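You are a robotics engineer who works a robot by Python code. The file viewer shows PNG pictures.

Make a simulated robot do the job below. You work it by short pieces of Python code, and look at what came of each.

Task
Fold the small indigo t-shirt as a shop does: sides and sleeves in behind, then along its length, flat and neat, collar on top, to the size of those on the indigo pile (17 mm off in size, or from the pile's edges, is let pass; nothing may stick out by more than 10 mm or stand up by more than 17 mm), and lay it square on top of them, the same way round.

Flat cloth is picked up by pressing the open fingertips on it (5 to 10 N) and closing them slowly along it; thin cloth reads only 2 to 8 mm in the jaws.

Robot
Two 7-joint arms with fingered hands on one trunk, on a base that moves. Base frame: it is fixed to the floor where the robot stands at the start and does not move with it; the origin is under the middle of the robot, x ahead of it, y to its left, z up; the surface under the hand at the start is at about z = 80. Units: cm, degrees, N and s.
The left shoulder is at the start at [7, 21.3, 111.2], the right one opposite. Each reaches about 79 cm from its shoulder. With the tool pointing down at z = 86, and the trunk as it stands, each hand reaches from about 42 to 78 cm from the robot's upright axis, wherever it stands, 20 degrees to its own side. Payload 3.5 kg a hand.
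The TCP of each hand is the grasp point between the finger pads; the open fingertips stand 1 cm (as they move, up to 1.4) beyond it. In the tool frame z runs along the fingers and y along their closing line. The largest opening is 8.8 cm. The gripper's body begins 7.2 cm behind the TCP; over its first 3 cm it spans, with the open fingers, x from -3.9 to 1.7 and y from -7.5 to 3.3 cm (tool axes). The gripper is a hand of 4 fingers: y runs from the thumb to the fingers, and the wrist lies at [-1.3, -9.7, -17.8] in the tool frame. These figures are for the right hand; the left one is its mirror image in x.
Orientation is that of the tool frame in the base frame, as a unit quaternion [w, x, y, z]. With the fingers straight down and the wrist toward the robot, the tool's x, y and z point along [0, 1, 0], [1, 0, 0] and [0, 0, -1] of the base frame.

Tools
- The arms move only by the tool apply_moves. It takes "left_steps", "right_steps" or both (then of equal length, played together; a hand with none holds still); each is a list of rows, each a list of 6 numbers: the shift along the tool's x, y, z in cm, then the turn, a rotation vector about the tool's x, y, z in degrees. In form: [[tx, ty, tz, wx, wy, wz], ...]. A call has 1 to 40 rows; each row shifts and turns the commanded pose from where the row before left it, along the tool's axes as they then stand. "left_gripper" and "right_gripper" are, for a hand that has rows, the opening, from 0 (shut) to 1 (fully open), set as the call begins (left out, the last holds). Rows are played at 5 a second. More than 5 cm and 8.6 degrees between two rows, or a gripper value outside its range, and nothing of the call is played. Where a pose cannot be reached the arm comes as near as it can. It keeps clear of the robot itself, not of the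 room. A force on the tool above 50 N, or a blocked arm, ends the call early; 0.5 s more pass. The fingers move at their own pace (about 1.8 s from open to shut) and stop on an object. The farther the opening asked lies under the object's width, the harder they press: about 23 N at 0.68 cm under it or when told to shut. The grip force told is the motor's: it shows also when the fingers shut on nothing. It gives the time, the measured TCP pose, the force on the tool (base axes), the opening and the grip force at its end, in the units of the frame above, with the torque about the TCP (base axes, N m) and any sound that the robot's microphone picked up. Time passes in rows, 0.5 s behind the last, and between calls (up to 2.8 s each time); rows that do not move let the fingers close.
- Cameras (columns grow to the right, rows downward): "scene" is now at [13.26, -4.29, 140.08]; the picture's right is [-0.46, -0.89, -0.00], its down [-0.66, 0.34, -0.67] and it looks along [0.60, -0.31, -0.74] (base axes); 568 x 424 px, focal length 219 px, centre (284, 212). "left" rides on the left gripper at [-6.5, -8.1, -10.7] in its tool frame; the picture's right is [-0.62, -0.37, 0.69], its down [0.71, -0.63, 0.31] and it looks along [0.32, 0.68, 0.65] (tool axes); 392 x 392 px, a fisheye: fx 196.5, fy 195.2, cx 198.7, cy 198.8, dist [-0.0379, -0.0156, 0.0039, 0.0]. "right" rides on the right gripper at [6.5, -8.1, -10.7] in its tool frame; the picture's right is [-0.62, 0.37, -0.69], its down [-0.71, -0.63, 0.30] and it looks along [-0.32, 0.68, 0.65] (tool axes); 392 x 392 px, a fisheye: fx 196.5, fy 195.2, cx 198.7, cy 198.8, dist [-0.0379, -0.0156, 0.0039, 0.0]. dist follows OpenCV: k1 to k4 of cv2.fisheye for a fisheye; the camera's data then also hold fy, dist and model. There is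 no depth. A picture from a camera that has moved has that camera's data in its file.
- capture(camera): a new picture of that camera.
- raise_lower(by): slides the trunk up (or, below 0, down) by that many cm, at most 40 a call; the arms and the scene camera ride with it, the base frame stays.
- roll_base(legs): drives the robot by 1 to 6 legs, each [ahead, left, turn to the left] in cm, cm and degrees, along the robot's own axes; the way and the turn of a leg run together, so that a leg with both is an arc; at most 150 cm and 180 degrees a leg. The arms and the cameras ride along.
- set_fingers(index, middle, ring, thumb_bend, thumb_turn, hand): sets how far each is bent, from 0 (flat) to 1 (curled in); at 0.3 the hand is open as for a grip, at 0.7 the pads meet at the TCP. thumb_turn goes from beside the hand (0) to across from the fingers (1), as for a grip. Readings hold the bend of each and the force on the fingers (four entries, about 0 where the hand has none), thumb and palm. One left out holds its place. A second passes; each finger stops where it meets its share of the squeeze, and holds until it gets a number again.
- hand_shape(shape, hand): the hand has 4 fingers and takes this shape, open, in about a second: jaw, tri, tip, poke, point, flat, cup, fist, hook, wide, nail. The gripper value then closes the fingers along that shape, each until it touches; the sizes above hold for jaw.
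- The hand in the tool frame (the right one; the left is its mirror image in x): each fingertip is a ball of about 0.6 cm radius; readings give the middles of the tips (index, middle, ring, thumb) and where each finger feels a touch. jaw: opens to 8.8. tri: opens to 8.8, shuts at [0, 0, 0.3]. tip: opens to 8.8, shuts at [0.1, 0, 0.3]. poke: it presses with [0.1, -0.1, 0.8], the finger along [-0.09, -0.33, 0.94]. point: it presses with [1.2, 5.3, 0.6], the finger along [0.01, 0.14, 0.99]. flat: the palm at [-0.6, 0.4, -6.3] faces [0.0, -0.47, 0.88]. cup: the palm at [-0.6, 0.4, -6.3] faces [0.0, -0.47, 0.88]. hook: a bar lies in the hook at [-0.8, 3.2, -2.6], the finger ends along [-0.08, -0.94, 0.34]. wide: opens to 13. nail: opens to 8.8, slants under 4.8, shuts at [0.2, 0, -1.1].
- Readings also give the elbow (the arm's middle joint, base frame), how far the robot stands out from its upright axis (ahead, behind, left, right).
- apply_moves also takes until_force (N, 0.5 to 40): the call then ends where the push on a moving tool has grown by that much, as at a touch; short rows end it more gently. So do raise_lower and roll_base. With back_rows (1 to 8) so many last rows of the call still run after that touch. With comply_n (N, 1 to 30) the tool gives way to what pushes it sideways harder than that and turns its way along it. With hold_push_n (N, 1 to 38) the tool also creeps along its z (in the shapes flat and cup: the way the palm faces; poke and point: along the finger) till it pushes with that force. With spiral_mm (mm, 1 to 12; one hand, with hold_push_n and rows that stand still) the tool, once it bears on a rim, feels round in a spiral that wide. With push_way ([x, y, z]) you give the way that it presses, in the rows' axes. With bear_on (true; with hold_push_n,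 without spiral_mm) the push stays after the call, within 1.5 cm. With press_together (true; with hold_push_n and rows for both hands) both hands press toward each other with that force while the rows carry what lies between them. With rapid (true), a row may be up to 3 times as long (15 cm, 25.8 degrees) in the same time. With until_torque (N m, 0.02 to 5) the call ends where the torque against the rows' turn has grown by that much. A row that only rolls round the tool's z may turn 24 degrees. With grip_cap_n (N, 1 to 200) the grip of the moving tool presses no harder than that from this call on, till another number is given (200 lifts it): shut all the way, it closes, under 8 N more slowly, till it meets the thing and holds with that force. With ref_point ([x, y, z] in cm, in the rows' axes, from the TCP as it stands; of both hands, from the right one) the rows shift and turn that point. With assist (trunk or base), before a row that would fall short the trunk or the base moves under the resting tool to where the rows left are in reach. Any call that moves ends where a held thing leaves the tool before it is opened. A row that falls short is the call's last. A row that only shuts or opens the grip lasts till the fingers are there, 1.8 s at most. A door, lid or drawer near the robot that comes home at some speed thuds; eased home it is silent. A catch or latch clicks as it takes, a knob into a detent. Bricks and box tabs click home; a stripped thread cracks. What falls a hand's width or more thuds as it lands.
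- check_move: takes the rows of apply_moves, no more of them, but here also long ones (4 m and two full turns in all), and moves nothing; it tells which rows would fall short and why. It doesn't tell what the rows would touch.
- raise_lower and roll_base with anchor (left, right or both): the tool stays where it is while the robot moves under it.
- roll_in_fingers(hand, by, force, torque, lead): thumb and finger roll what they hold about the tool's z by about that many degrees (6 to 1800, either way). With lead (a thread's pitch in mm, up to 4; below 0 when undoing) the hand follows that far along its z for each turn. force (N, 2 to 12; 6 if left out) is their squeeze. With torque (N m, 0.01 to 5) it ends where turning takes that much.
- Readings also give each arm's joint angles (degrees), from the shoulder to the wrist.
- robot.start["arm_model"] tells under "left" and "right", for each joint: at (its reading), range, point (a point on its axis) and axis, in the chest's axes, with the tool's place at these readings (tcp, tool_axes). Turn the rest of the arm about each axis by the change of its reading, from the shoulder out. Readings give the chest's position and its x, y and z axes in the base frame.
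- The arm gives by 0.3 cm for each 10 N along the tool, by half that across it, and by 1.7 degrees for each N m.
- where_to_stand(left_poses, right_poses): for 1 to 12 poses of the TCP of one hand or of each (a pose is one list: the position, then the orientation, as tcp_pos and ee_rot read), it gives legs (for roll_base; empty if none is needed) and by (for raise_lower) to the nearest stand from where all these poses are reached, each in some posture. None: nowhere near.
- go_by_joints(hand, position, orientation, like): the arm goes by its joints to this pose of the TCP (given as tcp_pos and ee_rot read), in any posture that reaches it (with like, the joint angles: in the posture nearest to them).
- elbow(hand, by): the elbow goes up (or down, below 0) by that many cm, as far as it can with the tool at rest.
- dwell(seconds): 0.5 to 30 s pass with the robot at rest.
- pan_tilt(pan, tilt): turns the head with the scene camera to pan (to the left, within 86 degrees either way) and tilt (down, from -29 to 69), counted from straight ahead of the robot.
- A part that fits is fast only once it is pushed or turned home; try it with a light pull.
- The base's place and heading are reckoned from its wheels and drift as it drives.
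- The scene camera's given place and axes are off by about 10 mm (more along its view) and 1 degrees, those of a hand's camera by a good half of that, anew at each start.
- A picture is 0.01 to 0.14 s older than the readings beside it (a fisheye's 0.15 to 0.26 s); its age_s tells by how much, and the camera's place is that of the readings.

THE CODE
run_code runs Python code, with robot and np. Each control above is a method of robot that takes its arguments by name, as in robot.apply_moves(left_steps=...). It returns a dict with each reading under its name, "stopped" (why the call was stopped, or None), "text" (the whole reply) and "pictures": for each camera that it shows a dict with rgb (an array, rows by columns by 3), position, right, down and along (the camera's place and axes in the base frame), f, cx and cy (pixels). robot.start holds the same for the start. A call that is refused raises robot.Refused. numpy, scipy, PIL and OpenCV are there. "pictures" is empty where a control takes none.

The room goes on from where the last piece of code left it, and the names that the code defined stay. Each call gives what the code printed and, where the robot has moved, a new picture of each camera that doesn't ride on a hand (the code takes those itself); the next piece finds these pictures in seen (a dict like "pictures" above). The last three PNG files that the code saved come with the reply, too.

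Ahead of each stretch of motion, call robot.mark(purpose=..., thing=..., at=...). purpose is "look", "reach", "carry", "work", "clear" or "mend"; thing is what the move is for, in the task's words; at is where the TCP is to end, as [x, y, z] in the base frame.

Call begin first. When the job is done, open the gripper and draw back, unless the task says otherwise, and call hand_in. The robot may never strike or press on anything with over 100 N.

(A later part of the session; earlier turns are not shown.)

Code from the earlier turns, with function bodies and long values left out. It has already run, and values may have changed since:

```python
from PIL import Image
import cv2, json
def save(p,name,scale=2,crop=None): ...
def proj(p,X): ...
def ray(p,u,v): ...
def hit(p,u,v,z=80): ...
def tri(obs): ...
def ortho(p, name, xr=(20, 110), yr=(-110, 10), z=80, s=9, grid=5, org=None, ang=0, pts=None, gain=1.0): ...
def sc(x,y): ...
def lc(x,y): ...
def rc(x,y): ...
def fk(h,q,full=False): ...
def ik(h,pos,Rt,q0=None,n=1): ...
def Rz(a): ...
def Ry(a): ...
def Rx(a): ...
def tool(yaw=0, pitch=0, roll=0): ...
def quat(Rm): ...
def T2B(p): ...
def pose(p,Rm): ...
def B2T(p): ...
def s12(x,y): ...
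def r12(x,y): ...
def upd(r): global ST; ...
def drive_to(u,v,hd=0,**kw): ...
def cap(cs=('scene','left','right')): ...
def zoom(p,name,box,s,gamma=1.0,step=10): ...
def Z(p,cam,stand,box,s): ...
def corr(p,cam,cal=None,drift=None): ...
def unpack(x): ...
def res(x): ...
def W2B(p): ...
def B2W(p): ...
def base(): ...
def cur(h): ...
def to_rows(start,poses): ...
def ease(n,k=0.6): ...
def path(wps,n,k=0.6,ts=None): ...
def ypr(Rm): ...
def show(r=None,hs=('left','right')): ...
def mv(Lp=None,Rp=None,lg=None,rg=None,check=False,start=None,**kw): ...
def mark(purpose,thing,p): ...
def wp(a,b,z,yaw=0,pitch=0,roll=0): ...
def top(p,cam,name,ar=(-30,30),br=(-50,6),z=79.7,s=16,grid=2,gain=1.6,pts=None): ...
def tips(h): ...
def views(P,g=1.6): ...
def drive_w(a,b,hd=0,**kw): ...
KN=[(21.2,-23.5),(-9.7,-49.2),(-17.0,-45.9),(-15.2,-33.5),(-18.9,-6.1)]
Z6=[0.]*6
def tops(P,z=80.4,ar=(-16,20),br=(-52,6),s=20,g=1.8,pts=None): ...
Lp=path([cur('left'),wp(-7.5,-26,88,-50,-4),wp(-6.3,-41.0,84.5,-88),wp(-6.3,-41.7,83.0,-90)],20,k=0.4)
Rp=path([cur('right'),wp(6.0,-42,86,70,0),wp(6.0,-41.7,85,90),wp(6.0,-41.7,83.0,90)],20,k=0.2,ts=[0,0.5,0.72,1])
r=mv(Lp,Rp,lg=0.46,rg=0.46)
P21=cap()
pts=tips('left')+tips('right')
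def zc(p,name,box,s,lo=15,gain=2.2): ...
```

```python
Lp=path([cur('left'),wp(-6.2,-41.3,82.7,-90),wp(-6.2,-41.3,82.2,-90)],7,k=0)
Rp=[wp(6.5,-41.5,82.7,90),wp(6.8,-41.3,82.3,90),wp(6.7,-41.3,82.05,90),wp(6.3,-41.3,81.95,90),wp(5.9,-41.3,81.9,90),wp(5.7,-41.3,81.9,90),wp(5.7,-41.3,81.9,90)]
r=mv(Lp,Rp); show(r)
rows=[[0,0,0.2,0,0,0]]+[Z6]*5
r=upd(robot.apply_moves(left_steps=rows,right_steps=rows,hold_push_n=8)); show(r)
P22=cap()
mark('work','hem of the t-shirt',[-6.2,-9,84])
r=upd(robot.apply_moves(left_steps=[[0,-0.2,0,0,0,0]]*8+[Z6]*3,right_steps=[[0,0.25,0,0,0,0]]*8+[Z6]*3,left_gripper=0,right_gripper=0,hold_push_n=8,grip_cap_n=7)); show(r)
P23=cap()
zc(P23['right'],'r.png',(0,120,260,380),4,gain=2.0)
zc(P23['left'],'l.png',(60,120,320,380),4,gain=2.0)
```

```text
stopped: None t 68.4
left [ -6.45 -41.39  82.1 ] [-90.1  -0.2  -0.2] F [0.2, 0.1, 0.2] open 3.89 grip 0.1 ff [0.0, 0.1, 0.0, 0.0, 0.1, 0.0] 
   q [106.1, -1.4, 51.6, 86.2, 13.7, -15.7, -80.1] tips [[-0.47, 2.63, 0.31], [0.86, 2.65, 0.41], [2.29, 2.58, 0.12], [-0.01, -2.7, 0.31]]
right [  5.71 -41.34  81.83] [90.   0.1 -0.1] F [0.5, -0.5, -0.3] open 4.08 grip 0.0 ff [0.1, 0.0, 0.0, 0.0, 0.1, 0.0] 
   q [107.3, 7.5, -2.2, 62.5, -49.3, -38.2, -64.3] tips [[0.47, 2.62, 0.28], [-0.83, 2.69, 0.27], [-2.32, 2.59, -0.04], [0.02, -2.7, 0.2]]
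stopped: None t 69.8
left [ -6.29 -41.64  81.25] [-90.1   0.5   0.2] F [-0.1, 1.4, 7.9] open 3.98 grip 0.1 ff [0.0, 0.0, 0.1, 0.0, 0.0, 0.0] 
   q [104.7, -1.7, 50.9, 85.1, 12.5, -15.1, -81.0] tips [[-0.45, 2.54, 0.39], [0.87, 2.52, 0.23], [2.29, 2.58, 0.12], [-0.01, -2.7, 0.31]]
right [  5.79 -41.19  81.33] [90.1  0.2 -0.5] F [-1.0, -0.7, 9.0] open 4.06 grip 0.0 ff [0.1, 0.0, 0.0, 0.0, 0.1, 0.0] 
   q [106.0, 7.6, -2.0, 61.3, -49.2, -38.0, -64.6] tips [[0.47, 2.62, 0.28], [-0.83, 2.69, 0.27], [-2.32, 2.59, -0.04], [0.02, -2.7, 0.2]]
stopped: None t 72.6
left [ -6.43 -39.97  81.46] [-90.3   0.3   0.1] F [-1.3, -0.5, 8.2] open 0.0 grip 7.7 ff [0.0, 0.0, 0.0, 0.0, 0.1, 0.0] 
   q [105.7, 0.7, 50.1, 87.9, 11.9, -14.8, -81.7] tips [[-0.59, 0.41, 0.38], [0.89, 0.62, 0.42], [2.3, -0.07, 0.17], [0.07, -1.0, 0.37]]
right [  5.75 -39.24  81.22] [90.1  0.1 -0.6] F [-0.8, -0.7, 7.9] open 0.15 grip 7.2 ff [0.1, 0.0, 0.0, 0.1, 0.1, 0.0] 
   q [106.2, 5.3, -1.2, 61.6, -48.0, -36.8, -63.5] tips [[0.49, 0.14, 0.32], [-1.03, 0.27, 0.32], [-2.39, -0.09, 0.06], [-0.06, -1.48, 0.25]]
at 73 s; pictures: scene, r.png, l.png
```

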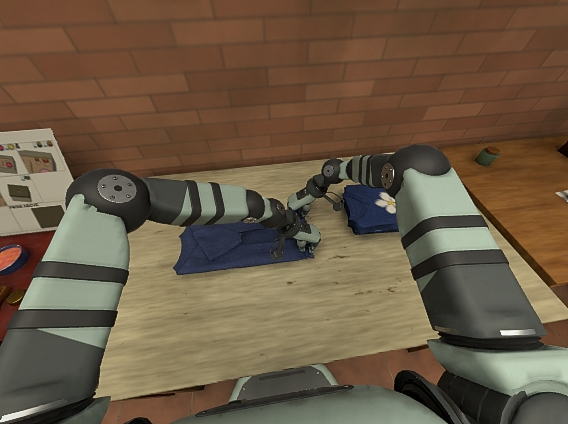

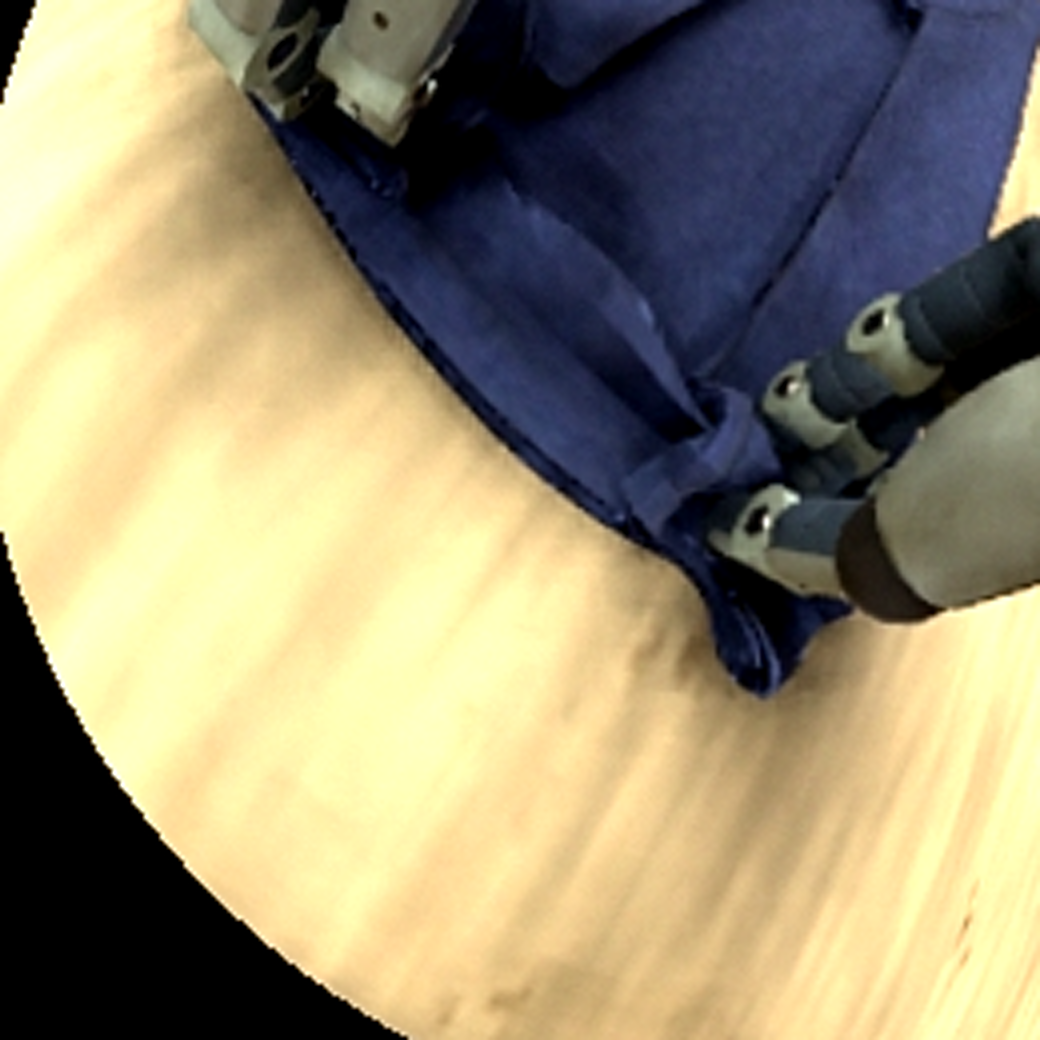

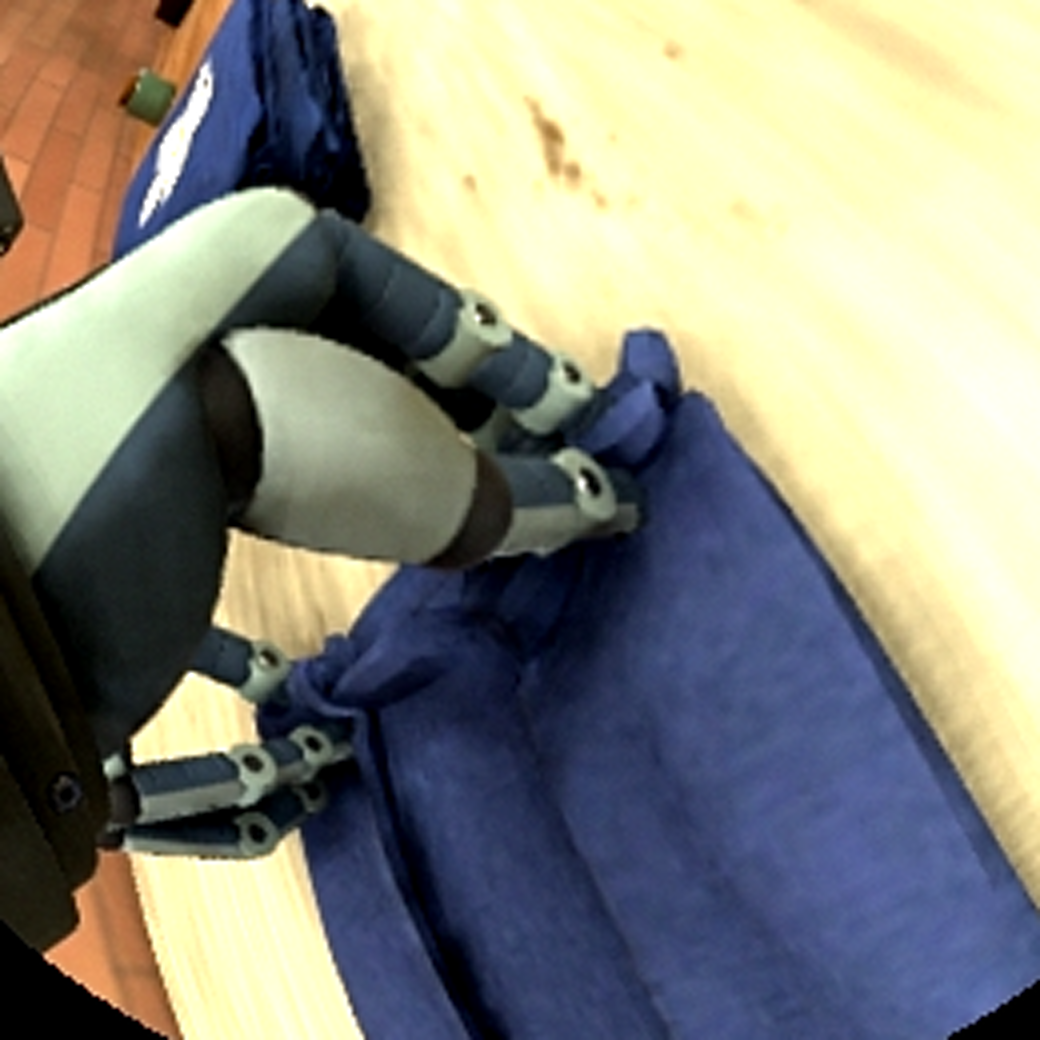

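```python
def pair(b,z,pit,aL=-6.3,aR=5.7,db=0.0): return wp(aL,b-0.35+db,z,-90,pit),wp(aR,b+0.35-db,z,90,-pit)
W=[pair(-38.6,84.5,1),pair(-35.8,89.2,5),pair(-31.5,92.3,10)]
Lp=[cur('left')]+path([cur('left')]+[w[0] for w in W],11); Rp=[cur('right')]+path([cur('right')]+[w[1] for w in W],11)
r=mv(Lp,Rp,lg=0,rg=0,grip_cap_n=12); show(r)
P24=cap()
zc(P24['right'],'r.png',(0,0,392,392),2.5,gain=1.8)
zc(P24['left'],'l.png',(0,0,392,392),2.5,gain=1.8)
zoom(P24['scene'],'s.png',(160,170,350,290),6,1.7)
```

```text
stopped: None t 79.6
left [ -6.21 -31.74  91.85] [-89.7   9.8  -0.4] F [0.1, -0.4, 0.3] open 0.0 grip 11.7 ff [0.0, 0.0, 0.0, 0.0, 0.0, 0.0] 
   q [118.9, 23.3, 50.0, 105.1, 7.0, -21.2, -83.6] tips [[-0.53, 0.49, 0.41], [0.89, 0.62, 0.42], [2.26, -0.05, 0.07], [-0.01, -0.87, 0.37]]
right [  5.75 -31.18  91.94] [90.1 -9.8  0.5] F [0.0, -0.6, -1.2] open 0.02 grip 12.2 ff [0.1, 0.0, 0.0, 0.0, 0.0, 0.0] 
   q [121.3, -7.2, 3.3, 63.5, -41.8, -45.6, -48.6] tips [[0.77, 0.11, 0.28], [-0.99, 0.06, 0.56], [-2.39, -0.09, 0.06], [-0.03, -1.41, 0.37]]
at 80 s; pictures: scene, r.png, l.png, s.png
```

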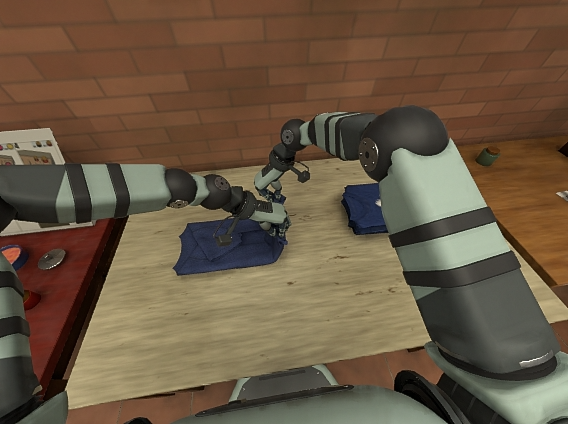

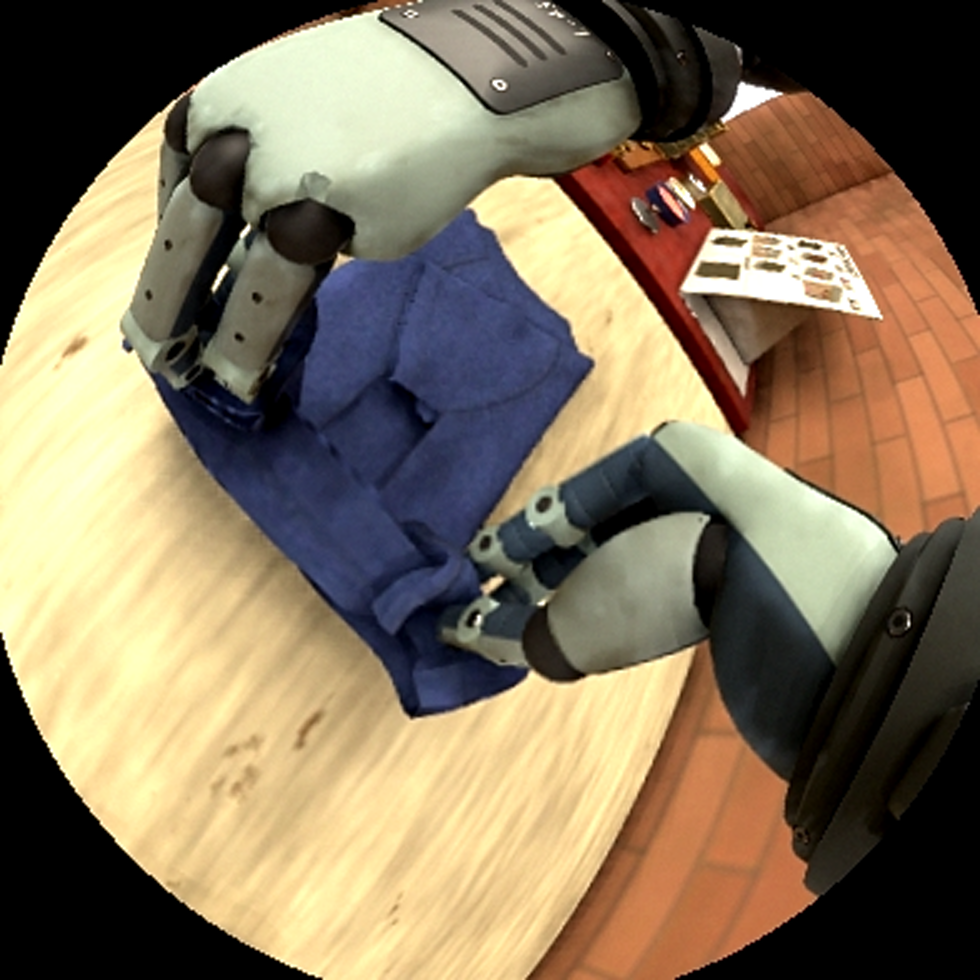

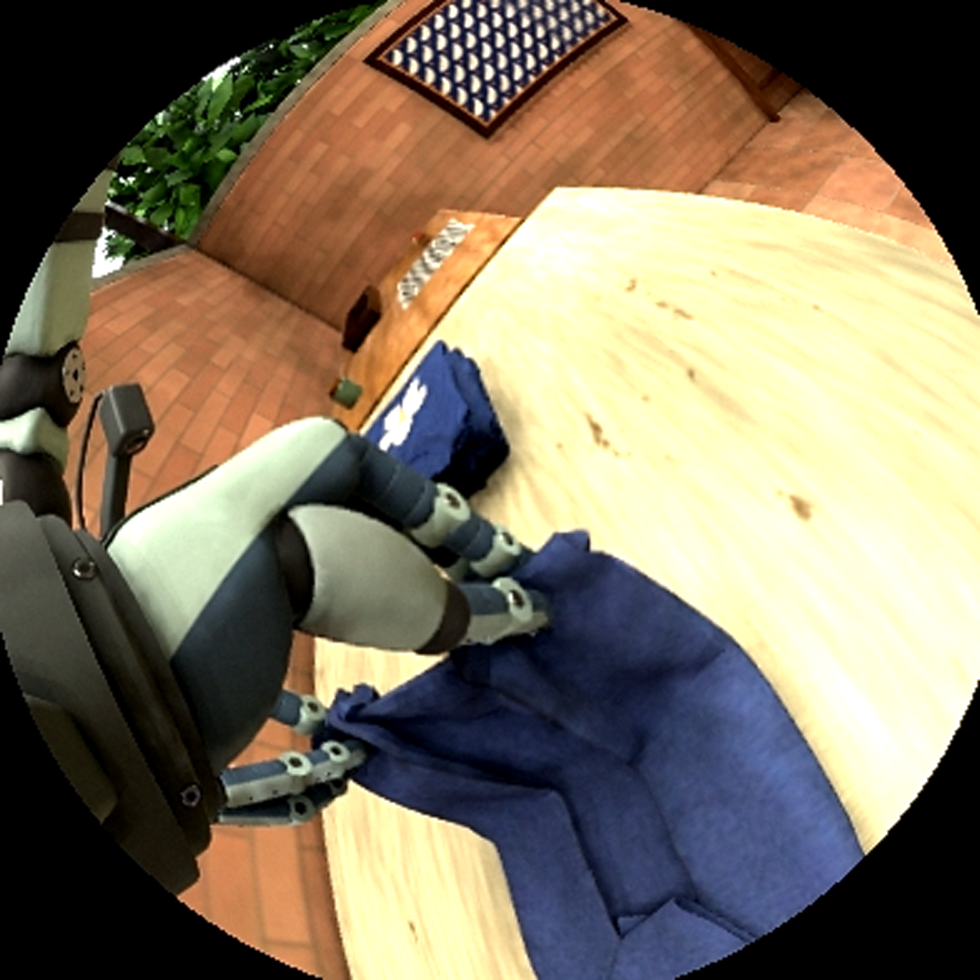

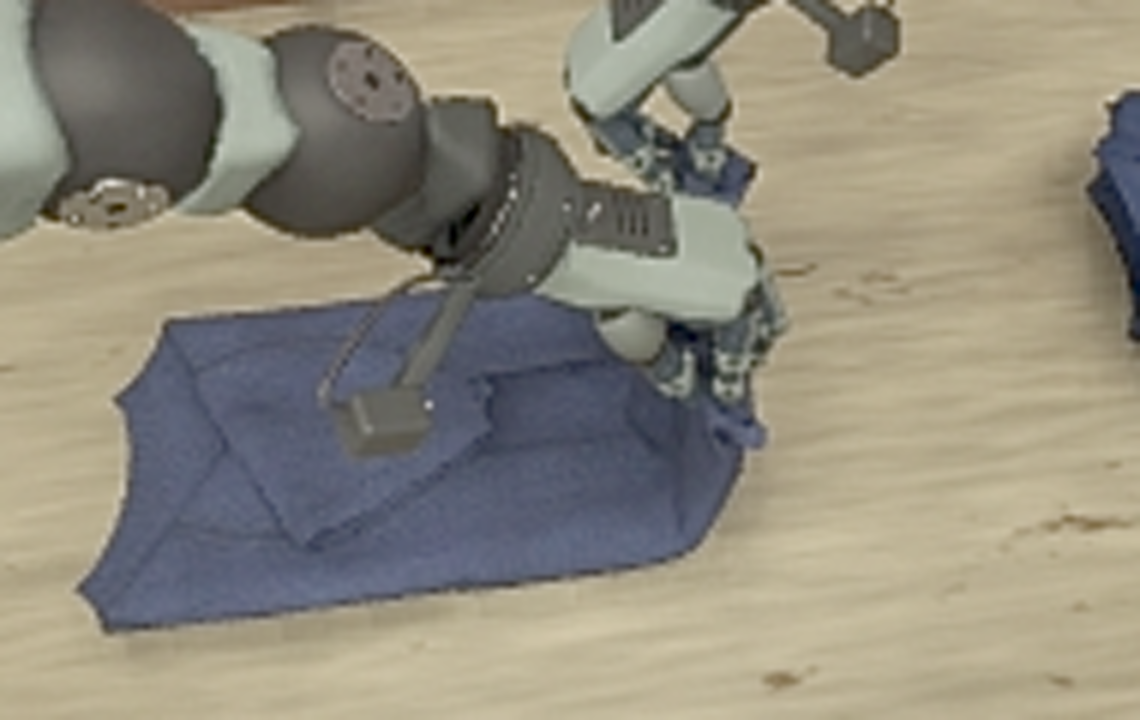

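```python
r=upd(robot.roll_base(legs=[[0,13,0]])); show(r); print(base())
W=[pair(-14.5,89.6,16),pair(-11.8,86.3,20)]
Lp=path([cur('left')]+[w[0] for w in W],8); Rp=path([cur('right')]+[w[1] for w in W],8)
print(mv(Lp,Rp,check=True)['text'][:200])
r=mv(Lp,Rp); show(r)
P25=cap()
tops(P25,z=81.0,ar=(-18,18),br=(-36,6),s=24,pts=KN)
```

```text
stopped: None t 81.3
left [ -6.17 -18.29  91.87] [-89.6   9.9  -0.4] F [0.6, 0.2, -1.2] open 0.0 grip 12.1 ff [0.0, 0.0, 0.0, 0.0, 0.0, 0.0] 
   q [118.8, 23.2, 49.9, 105.1, 6.9, -21.1, -83.6] tips [[-0.53, 0.49, 0.41], [0.89, 0.62, 0.42], [2.26, -0.05, 0.07], [-0.01, -0.87, 0.37]]
right [  5.77 -17.77  92.01] [ 90.2 -10.2   0.8] F [-0.8, -0.2, 0.1] open 0.02 grip 11.7 ff [0.1, 0.1, 0.0, 0.0, 0.1, 0.0] 
   q [121.3, -7.3, 3.3, 63.3, -41.7, -45.9, -48.4] tips [[0.77, 0.11, 0.28], [-0.99, 0.06, 0.56], [-2.39, -0.09, 0.06], [-0.03, -1.41, 0.37]]
[-50.12744215 -14.69098923   0.1       ]
every row is in reach
left fingertips at the last pose, as now bent (base frame): [[65.4, -40.9, 86.1], [66.7, -41.6, 86.1], [68.3, -41.4, 86.1], [66.4, -39.9, 85.6]]
right fingertips at the last pose
stopped: None t 83.5
left [ -6.21 -12.3   86.24] [-90.1  19.7  -0. ] F [-0.2, 0.1, -0.9] open 0.0 grip 12.3 ff [0.0, 0.0, 0.0, 0.0, 0.1, 0.0] 
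   q [109.5, 36.1, 42.2, 106.3, -4.5, -23.6, -99.1] tips [[-0.53, 0.49, 0.41], [0.89, 0.62, 0.42], [2.26, -0.05, 0.07], [-0.01, -0.87, 0.37]]
right [  5.86 -11.41  86.25] [ 89.8 -19.9  -0.4] F [0.5, 0.1, -1.5] open 0.02 grip 11.7 ff [0.0, 0.1, 0.0, 0.0, 0.0, 0.0] 
   q [111.9, -20.0, 3.2, 51.3, -31.5, -48.4, -44.3] tips [[0.45, 0.08, 0.32], [-0.97, 0.04, 0.32], [-2.31, -0.09, 0.02], [-0.03, -1.41, 0.37]]
at 84 s; pictures: scene, s.png, l.png, r.png
```

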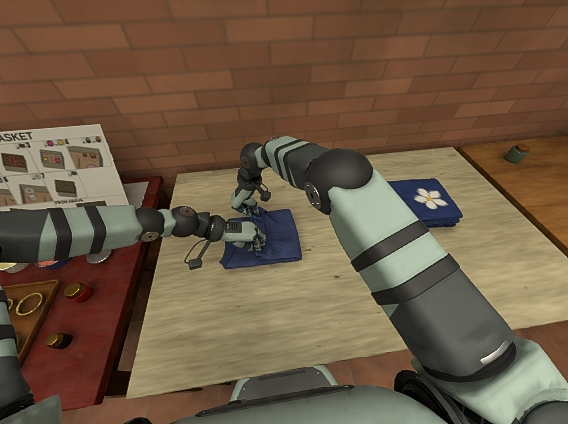

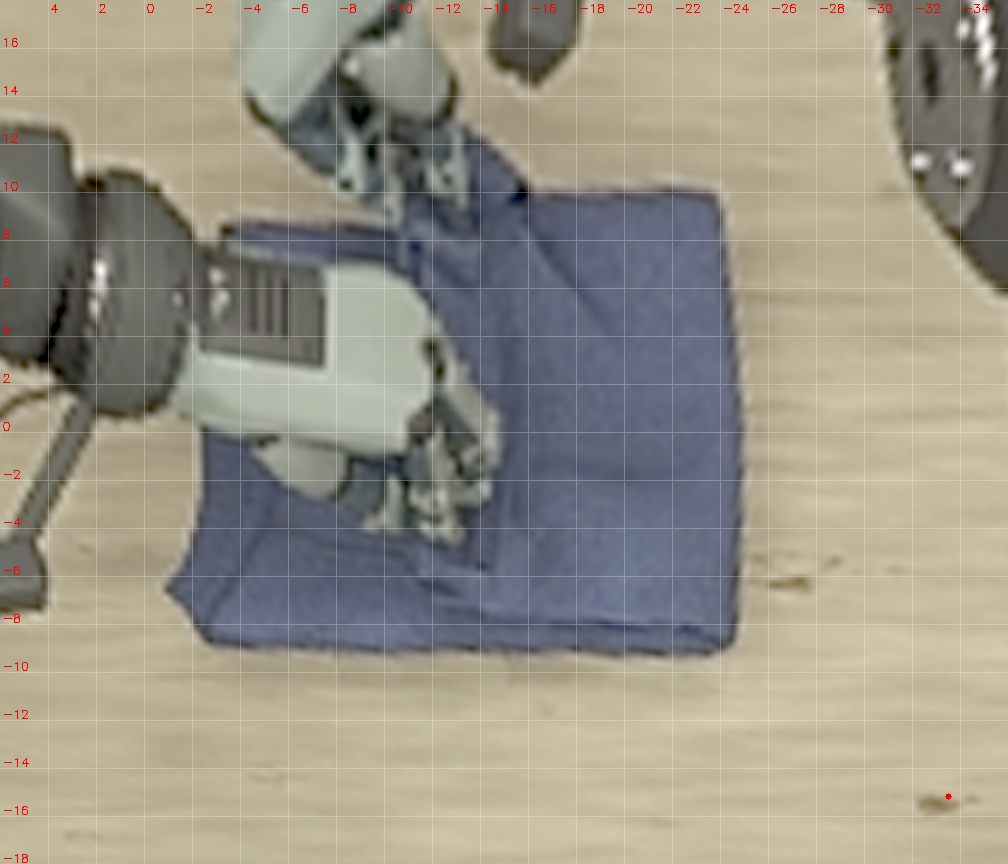

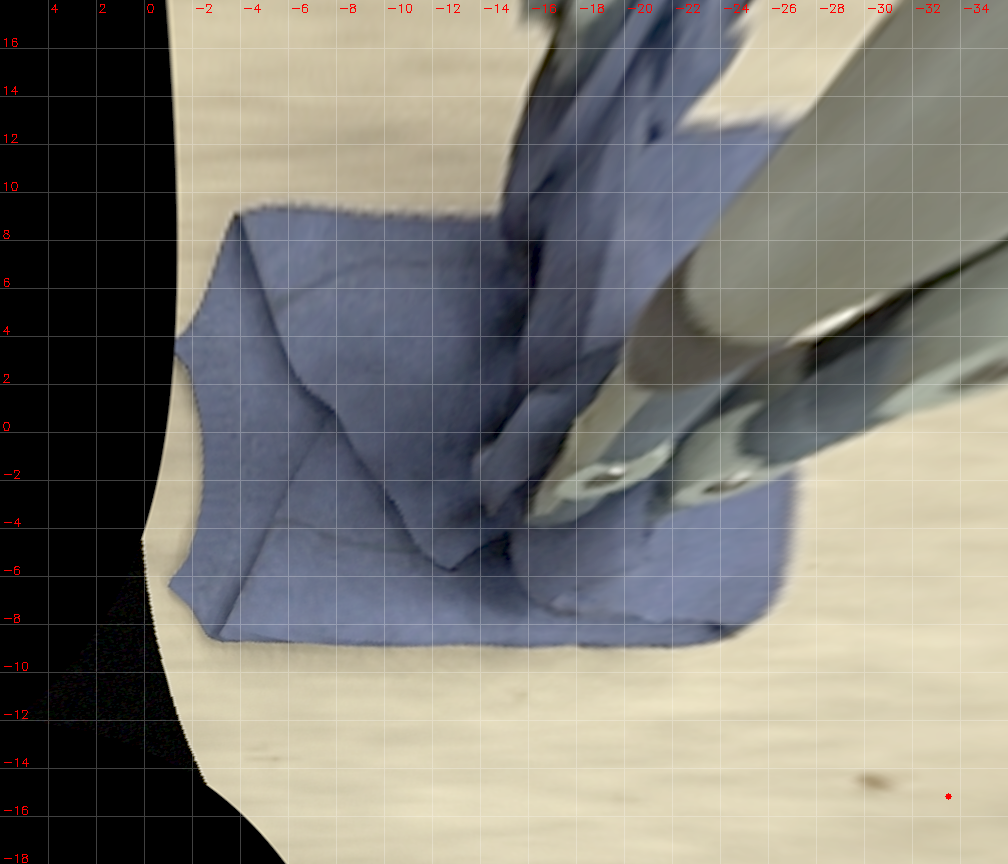

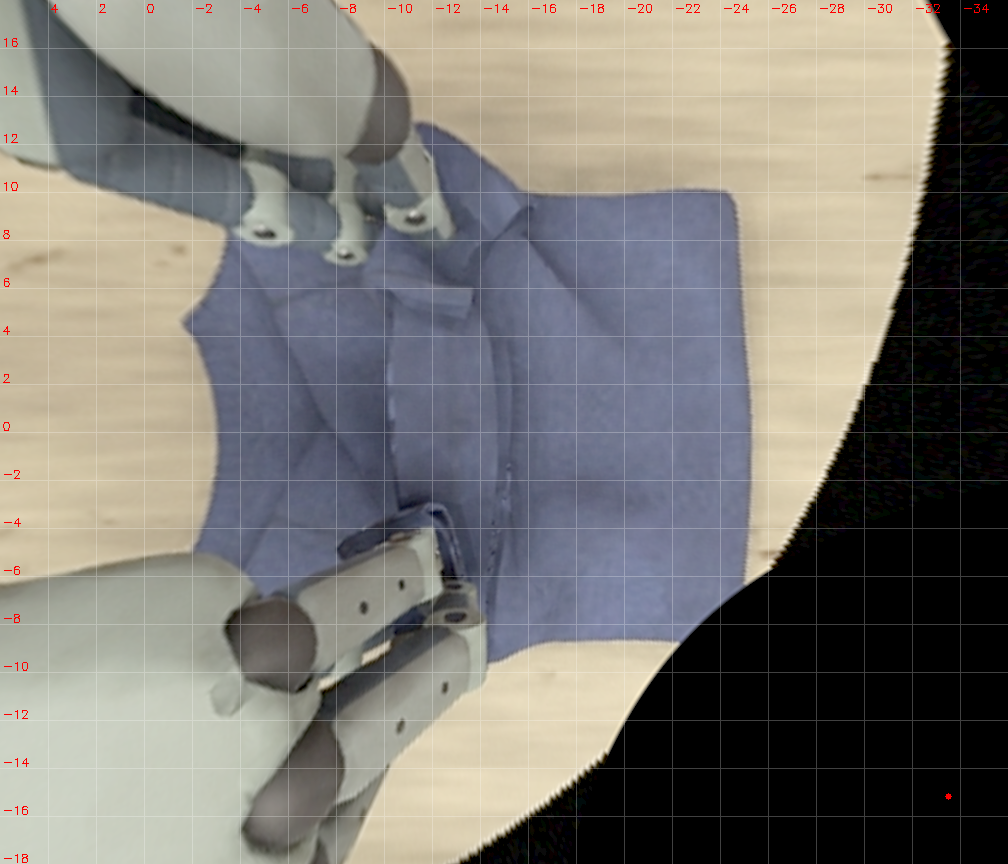

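```python
W=[pair(-10.3,85.0,22,-6.55,5.45),pair(-9.3,84.0,24,-6.7,5.3)]
Lp=path([cur('left')]+[w[0] for w in W],6); Rp=path([cur('right')]+[w[1] for w in W],6)
print(mv(Lp,Rp,check=True)['text'][:200])
r=mv(Lp,Rp); show(r)
P26=cap()
tops(P26,z=81.2,ar=(-18,18),br=(-36,6),s=24,pts=KN)
```

```text
every row is in reach
left fingertips at the last pose, as now bent (base frame): [[66.1, -38.3, 83.9], [67.3, -39.0, 83.9], [68.9, -38.8, 83.9], [67.0, -37.3, 83.3]]
right fingertips at the last pose
stopped: None t 86.2
left [-6.56 -9.55 84.04] [-89.8  23.8  -0. ] F [-0.3, -0.4, -0.5] open 0.0 grip 12.0 ff [0.1, 0.0, 0.1, 0.0, 0.0, 0.0] 
   q [105.1, 40.8, 39.6, 104.9, -9.6, -27.0, -104.5] tips [[-0.53, 0.49, 0.41], [0.89, 0.62, 0.42], [2.26, -0.05, 0.07], [-0.01, -0.87, 0.37]]
right [ 5.22 -9.   83.99] [ 89.9 -23.7   0. ] F [0.2, -0.2, 1.0] open 0.02 grip 12.2 ff [0.0, 0.0, 0.1, 0.0, 0.1, 0.1] 
   q [106.6, -19.8, 27.1, 46.6, 14.5, -53.0, -76.7] tips [[0.45, 0.08, 0.32], [-0.97, 0.04, 0.32], [-2.31, -0.09, 0.02], [-0.03, -1.41, 0.37]]
at 86 s; pictures: scene, s.png, l.png, r.png
```

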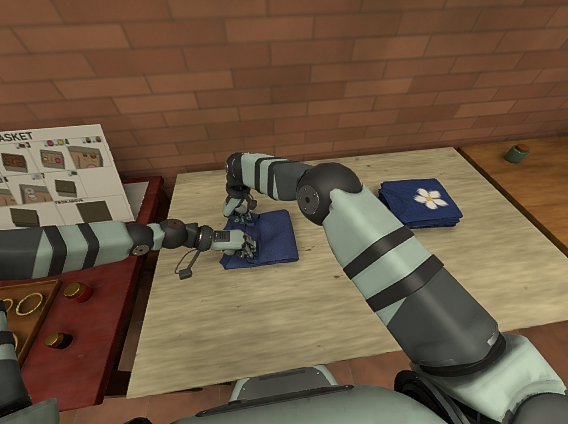

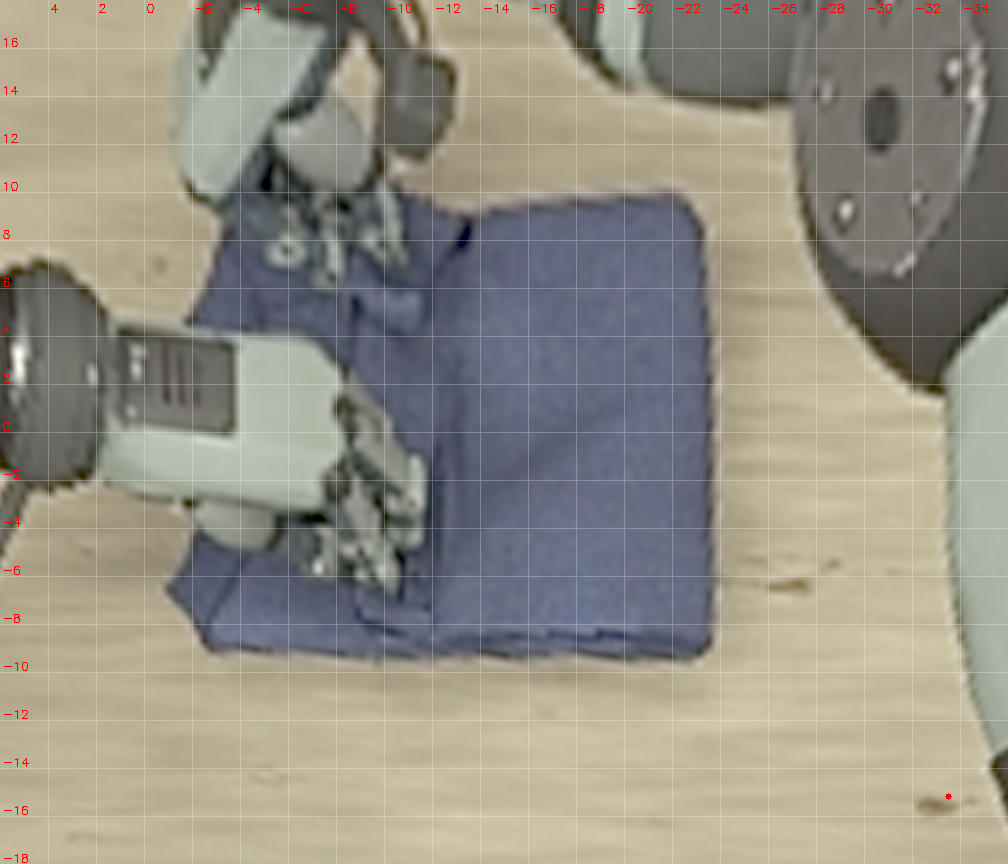

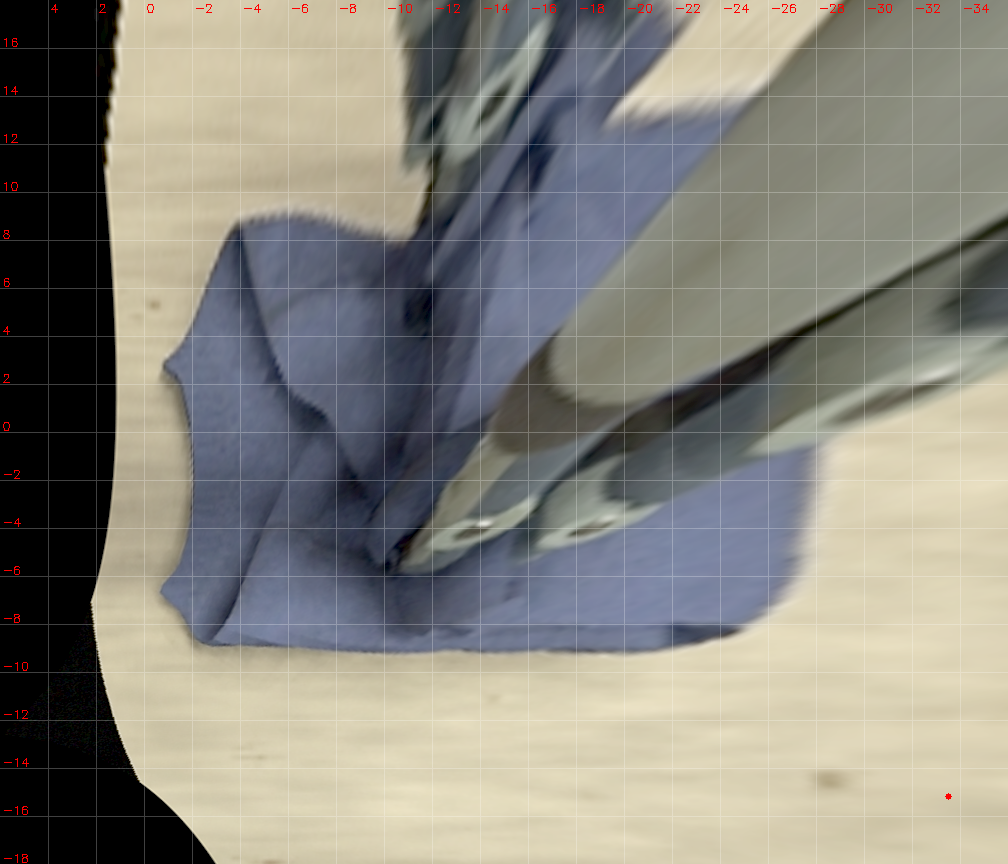

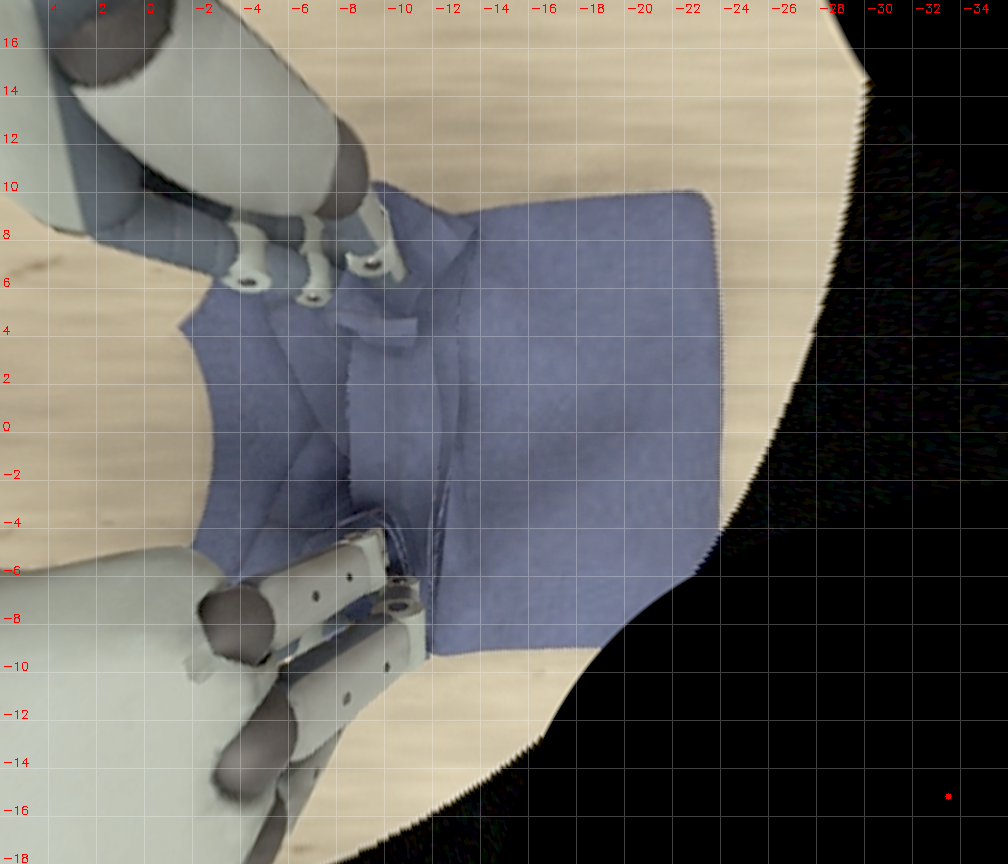

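```python
mark('clear','hem of the t-shirt',[-6.5,-9.3,85.6])
pL=cur('left');pR=cur('right')
Lp=[pL]+path([pL,wp(-6.4,-8.9,85.0,-90,14),wp(-6.2,-9.3,85.7,-90,0)],6)
Rp=[pR]+path([pR,wp(5.3,-8.6,85.0,90,-14),wp(5.4,-9.3,85.7,90,0)],6)
r=mv(Lp,Rp,lg=0.42,rg=0.42); show(r)
P27=cap()
tops(P27,z=82,ar=(-14,14),br=(-28,4),s=30,g=2.0)
```

```text
stopped: None t 88.9
left [-6.18 -9.47 85.67] [-90.1   0.3   0.2] F [-1.2, -0.4, -0.3] open 3.72 grip 0.0 ff [0.0, 0.0, 0.0, 0.0, 0.0, 0.1] 
   q [119.6, 27.8, 39.2, 108.0, 10.1, -21.2, -94.1] tips [[-0.55, 2.4, 0.24], [0.9, 2.44, 0.31], [2.33, 2.51, -0.03], [-0.01, -2.54, 0.14]]
right [ 5.37 -9.43 85.77] [90.  -0.1  0.1] F [-0.6, -0.3, 0.0] open 3.66 grip 0.0 ff [0.1, 0.0, 0.1, 0.0, 0.0, 0.0] 
   q [107.1, 0.2, 39.1, 62.9, 1.2, -40.9, -80.3] tips [[0.52, 2.36, 0.35], [-0.88, 2.47, 0.24], [-2.38, 2.5, 0.02], [0.05, -2.54, 0.18]]
at 89 s; pictures: scene, s.png, l.png, r.png
```

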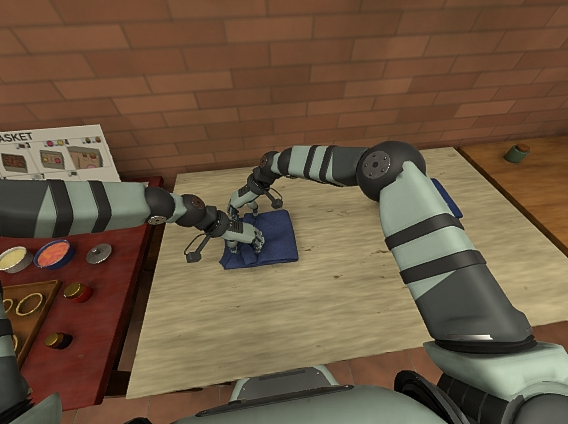

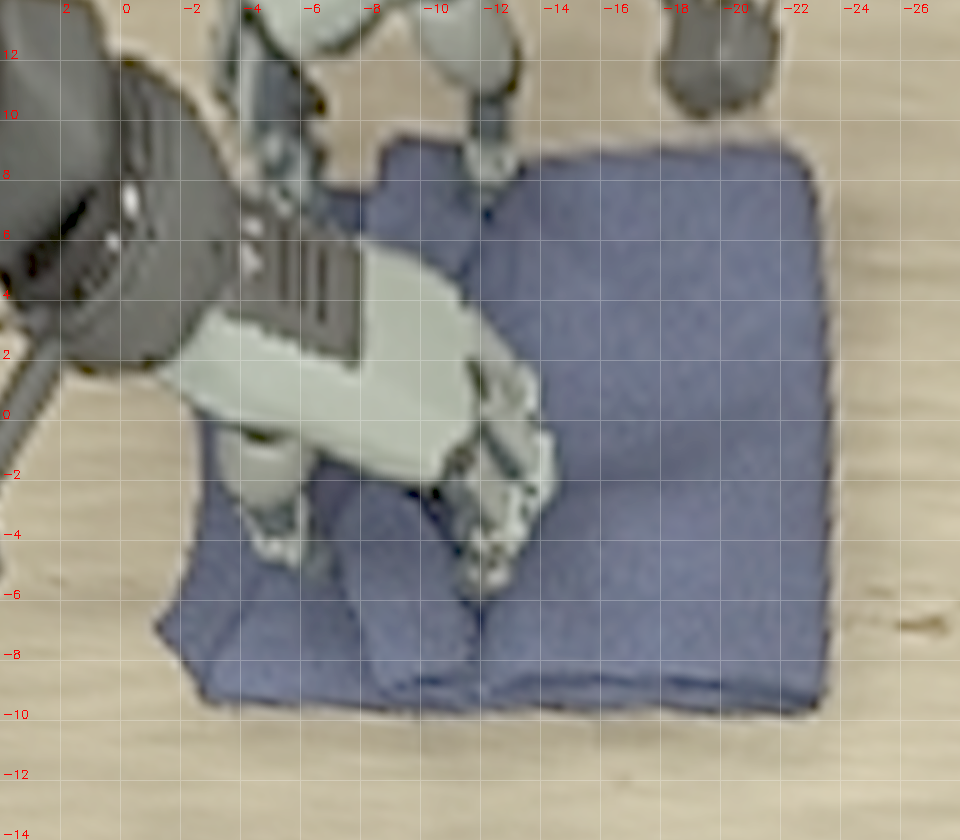

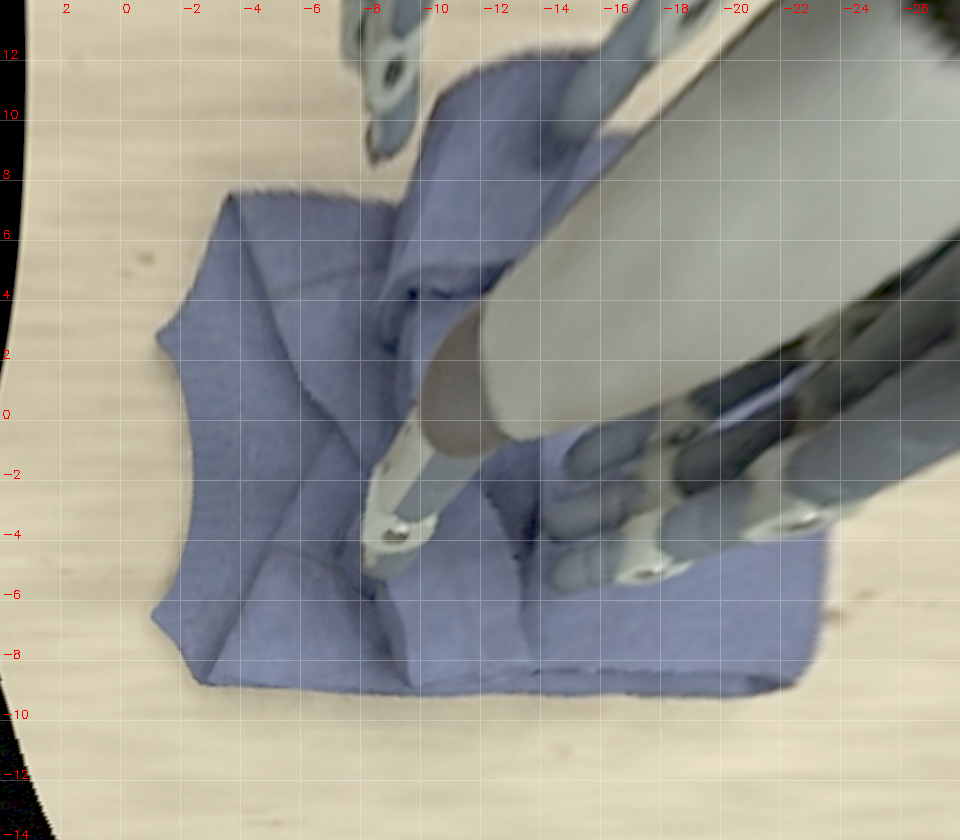

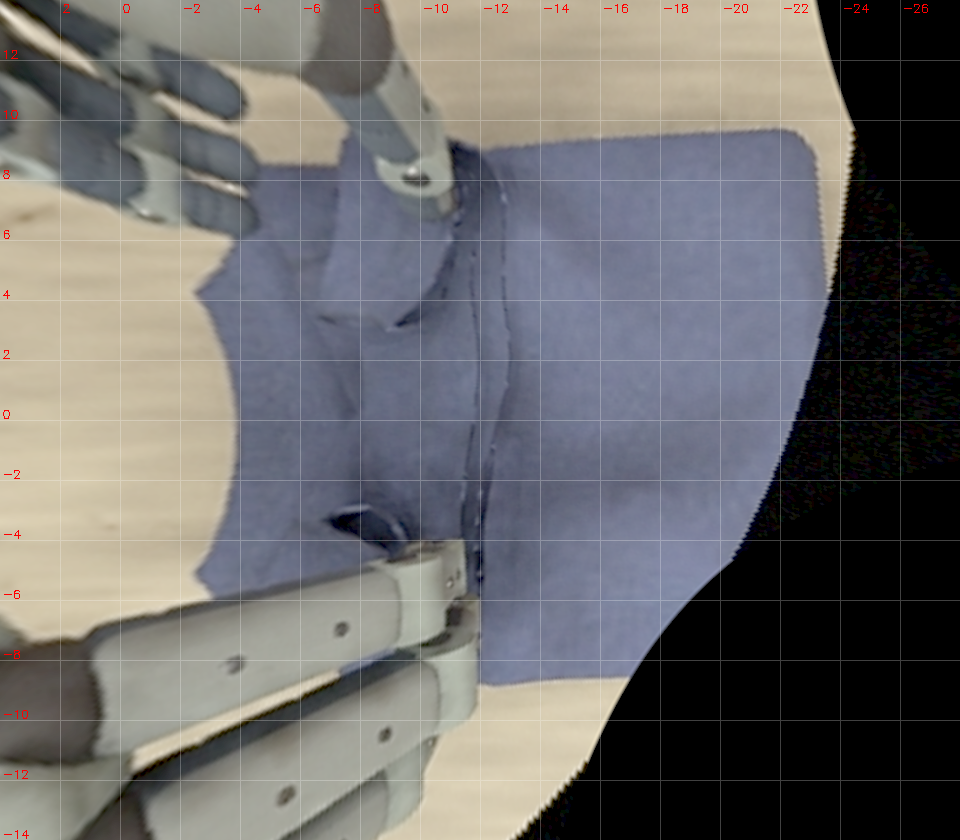

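```python
mark('work','hem of the t-shirt',[-6.2,2,86.5])
def sw(b,zb,pit=12): # trailing tip at b, its underside at zb
    return wp(-6.2,b+3.3,zb+0.9+3.45*np.sin(np.radians(pit)),-90,-pit),wp(5.7,b+3.5,zb+0.8+3.5*np.sin(np.radians(pit)),90,pit)
W1=[sw(-13.6,84.0,8),sw(-14.0,83.0)]; W2=[sw(-14.0,83.0),sw(-12.8,82.7),sw(-7,82.6),sw(-3,82.55),sw(-1.5,83.3),sw(-1.5,85.2)]
Lp=path([cur('left')]+[w[0] for w in W1],5)+path([w[0] for w in W2],16,k=0.3)
Rp=path([cur('right')]+[w[1] for w in W1],5)+path([w[1] for w in W2],16,k=0.3)
t=mv(Lp,Rp,check=True)['text']; print(t[:300])
if t.startswith('every'):
    r=mv(Lp,Rp,lg=0.65,rg=0.65); show(r)
    P28=cap()
    tops(P28,z=81.5,ar=(-14,14),br=(-28,4),s=30,g=2.0)
```

```text
every row is in reach
left fingertips at the last pose, as now bent (base frame): [[70.4, -29.4, 86.0], [71.6, -30.1, 86.0], [72.9, -30.7, 86.3], [72.8, -25.3, 87.2]]
right fingertips at the last pose, as now bent (base frame): [[83.4, -29.9, 86.9], [84.7, -30.4, 86.9], [86.1, -31.0, 87.2], [81.9, -
stopped: None t 93.6
left [-6.4   1.87 86.86] [-90.  -12.   -0.1] F [-1.0, -1.1, 0.0] open 5.51 grip 0.1 ff [0.0, 0.0, 0.0, 0.0, 0.0, 0.0] 
   q [131.7, 31.9, 27.4, 110.1, 18.2, -28.4, -101.7] tips [[-0.48, 3.52, 0.27], [0.88, 3.56, 0.27], [2.35, 3.51, 0.02], [-0.08, -3.5, 0.2]]
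right [ 5.75  2.12 86.79] [90.1 11.8  0.2] F [0.1, 0.4, 0.0] open 5.64 grip 0.0 ff [0.0, 0.0, 0.1, 0.0, 0.0, 0.1] 
   q [96.5, -10.9, 46.3, 43.5, -3.6, -42.6, -75.5] tips [[0.45, 3.45, 0.32], [-0.91, 3.42, 0.31], [-2.4, 3.48, -0.04], [-0.06, -3.51, 0.3]]
at 94 s; pictures: scene, s.png, l.png, r.png
```

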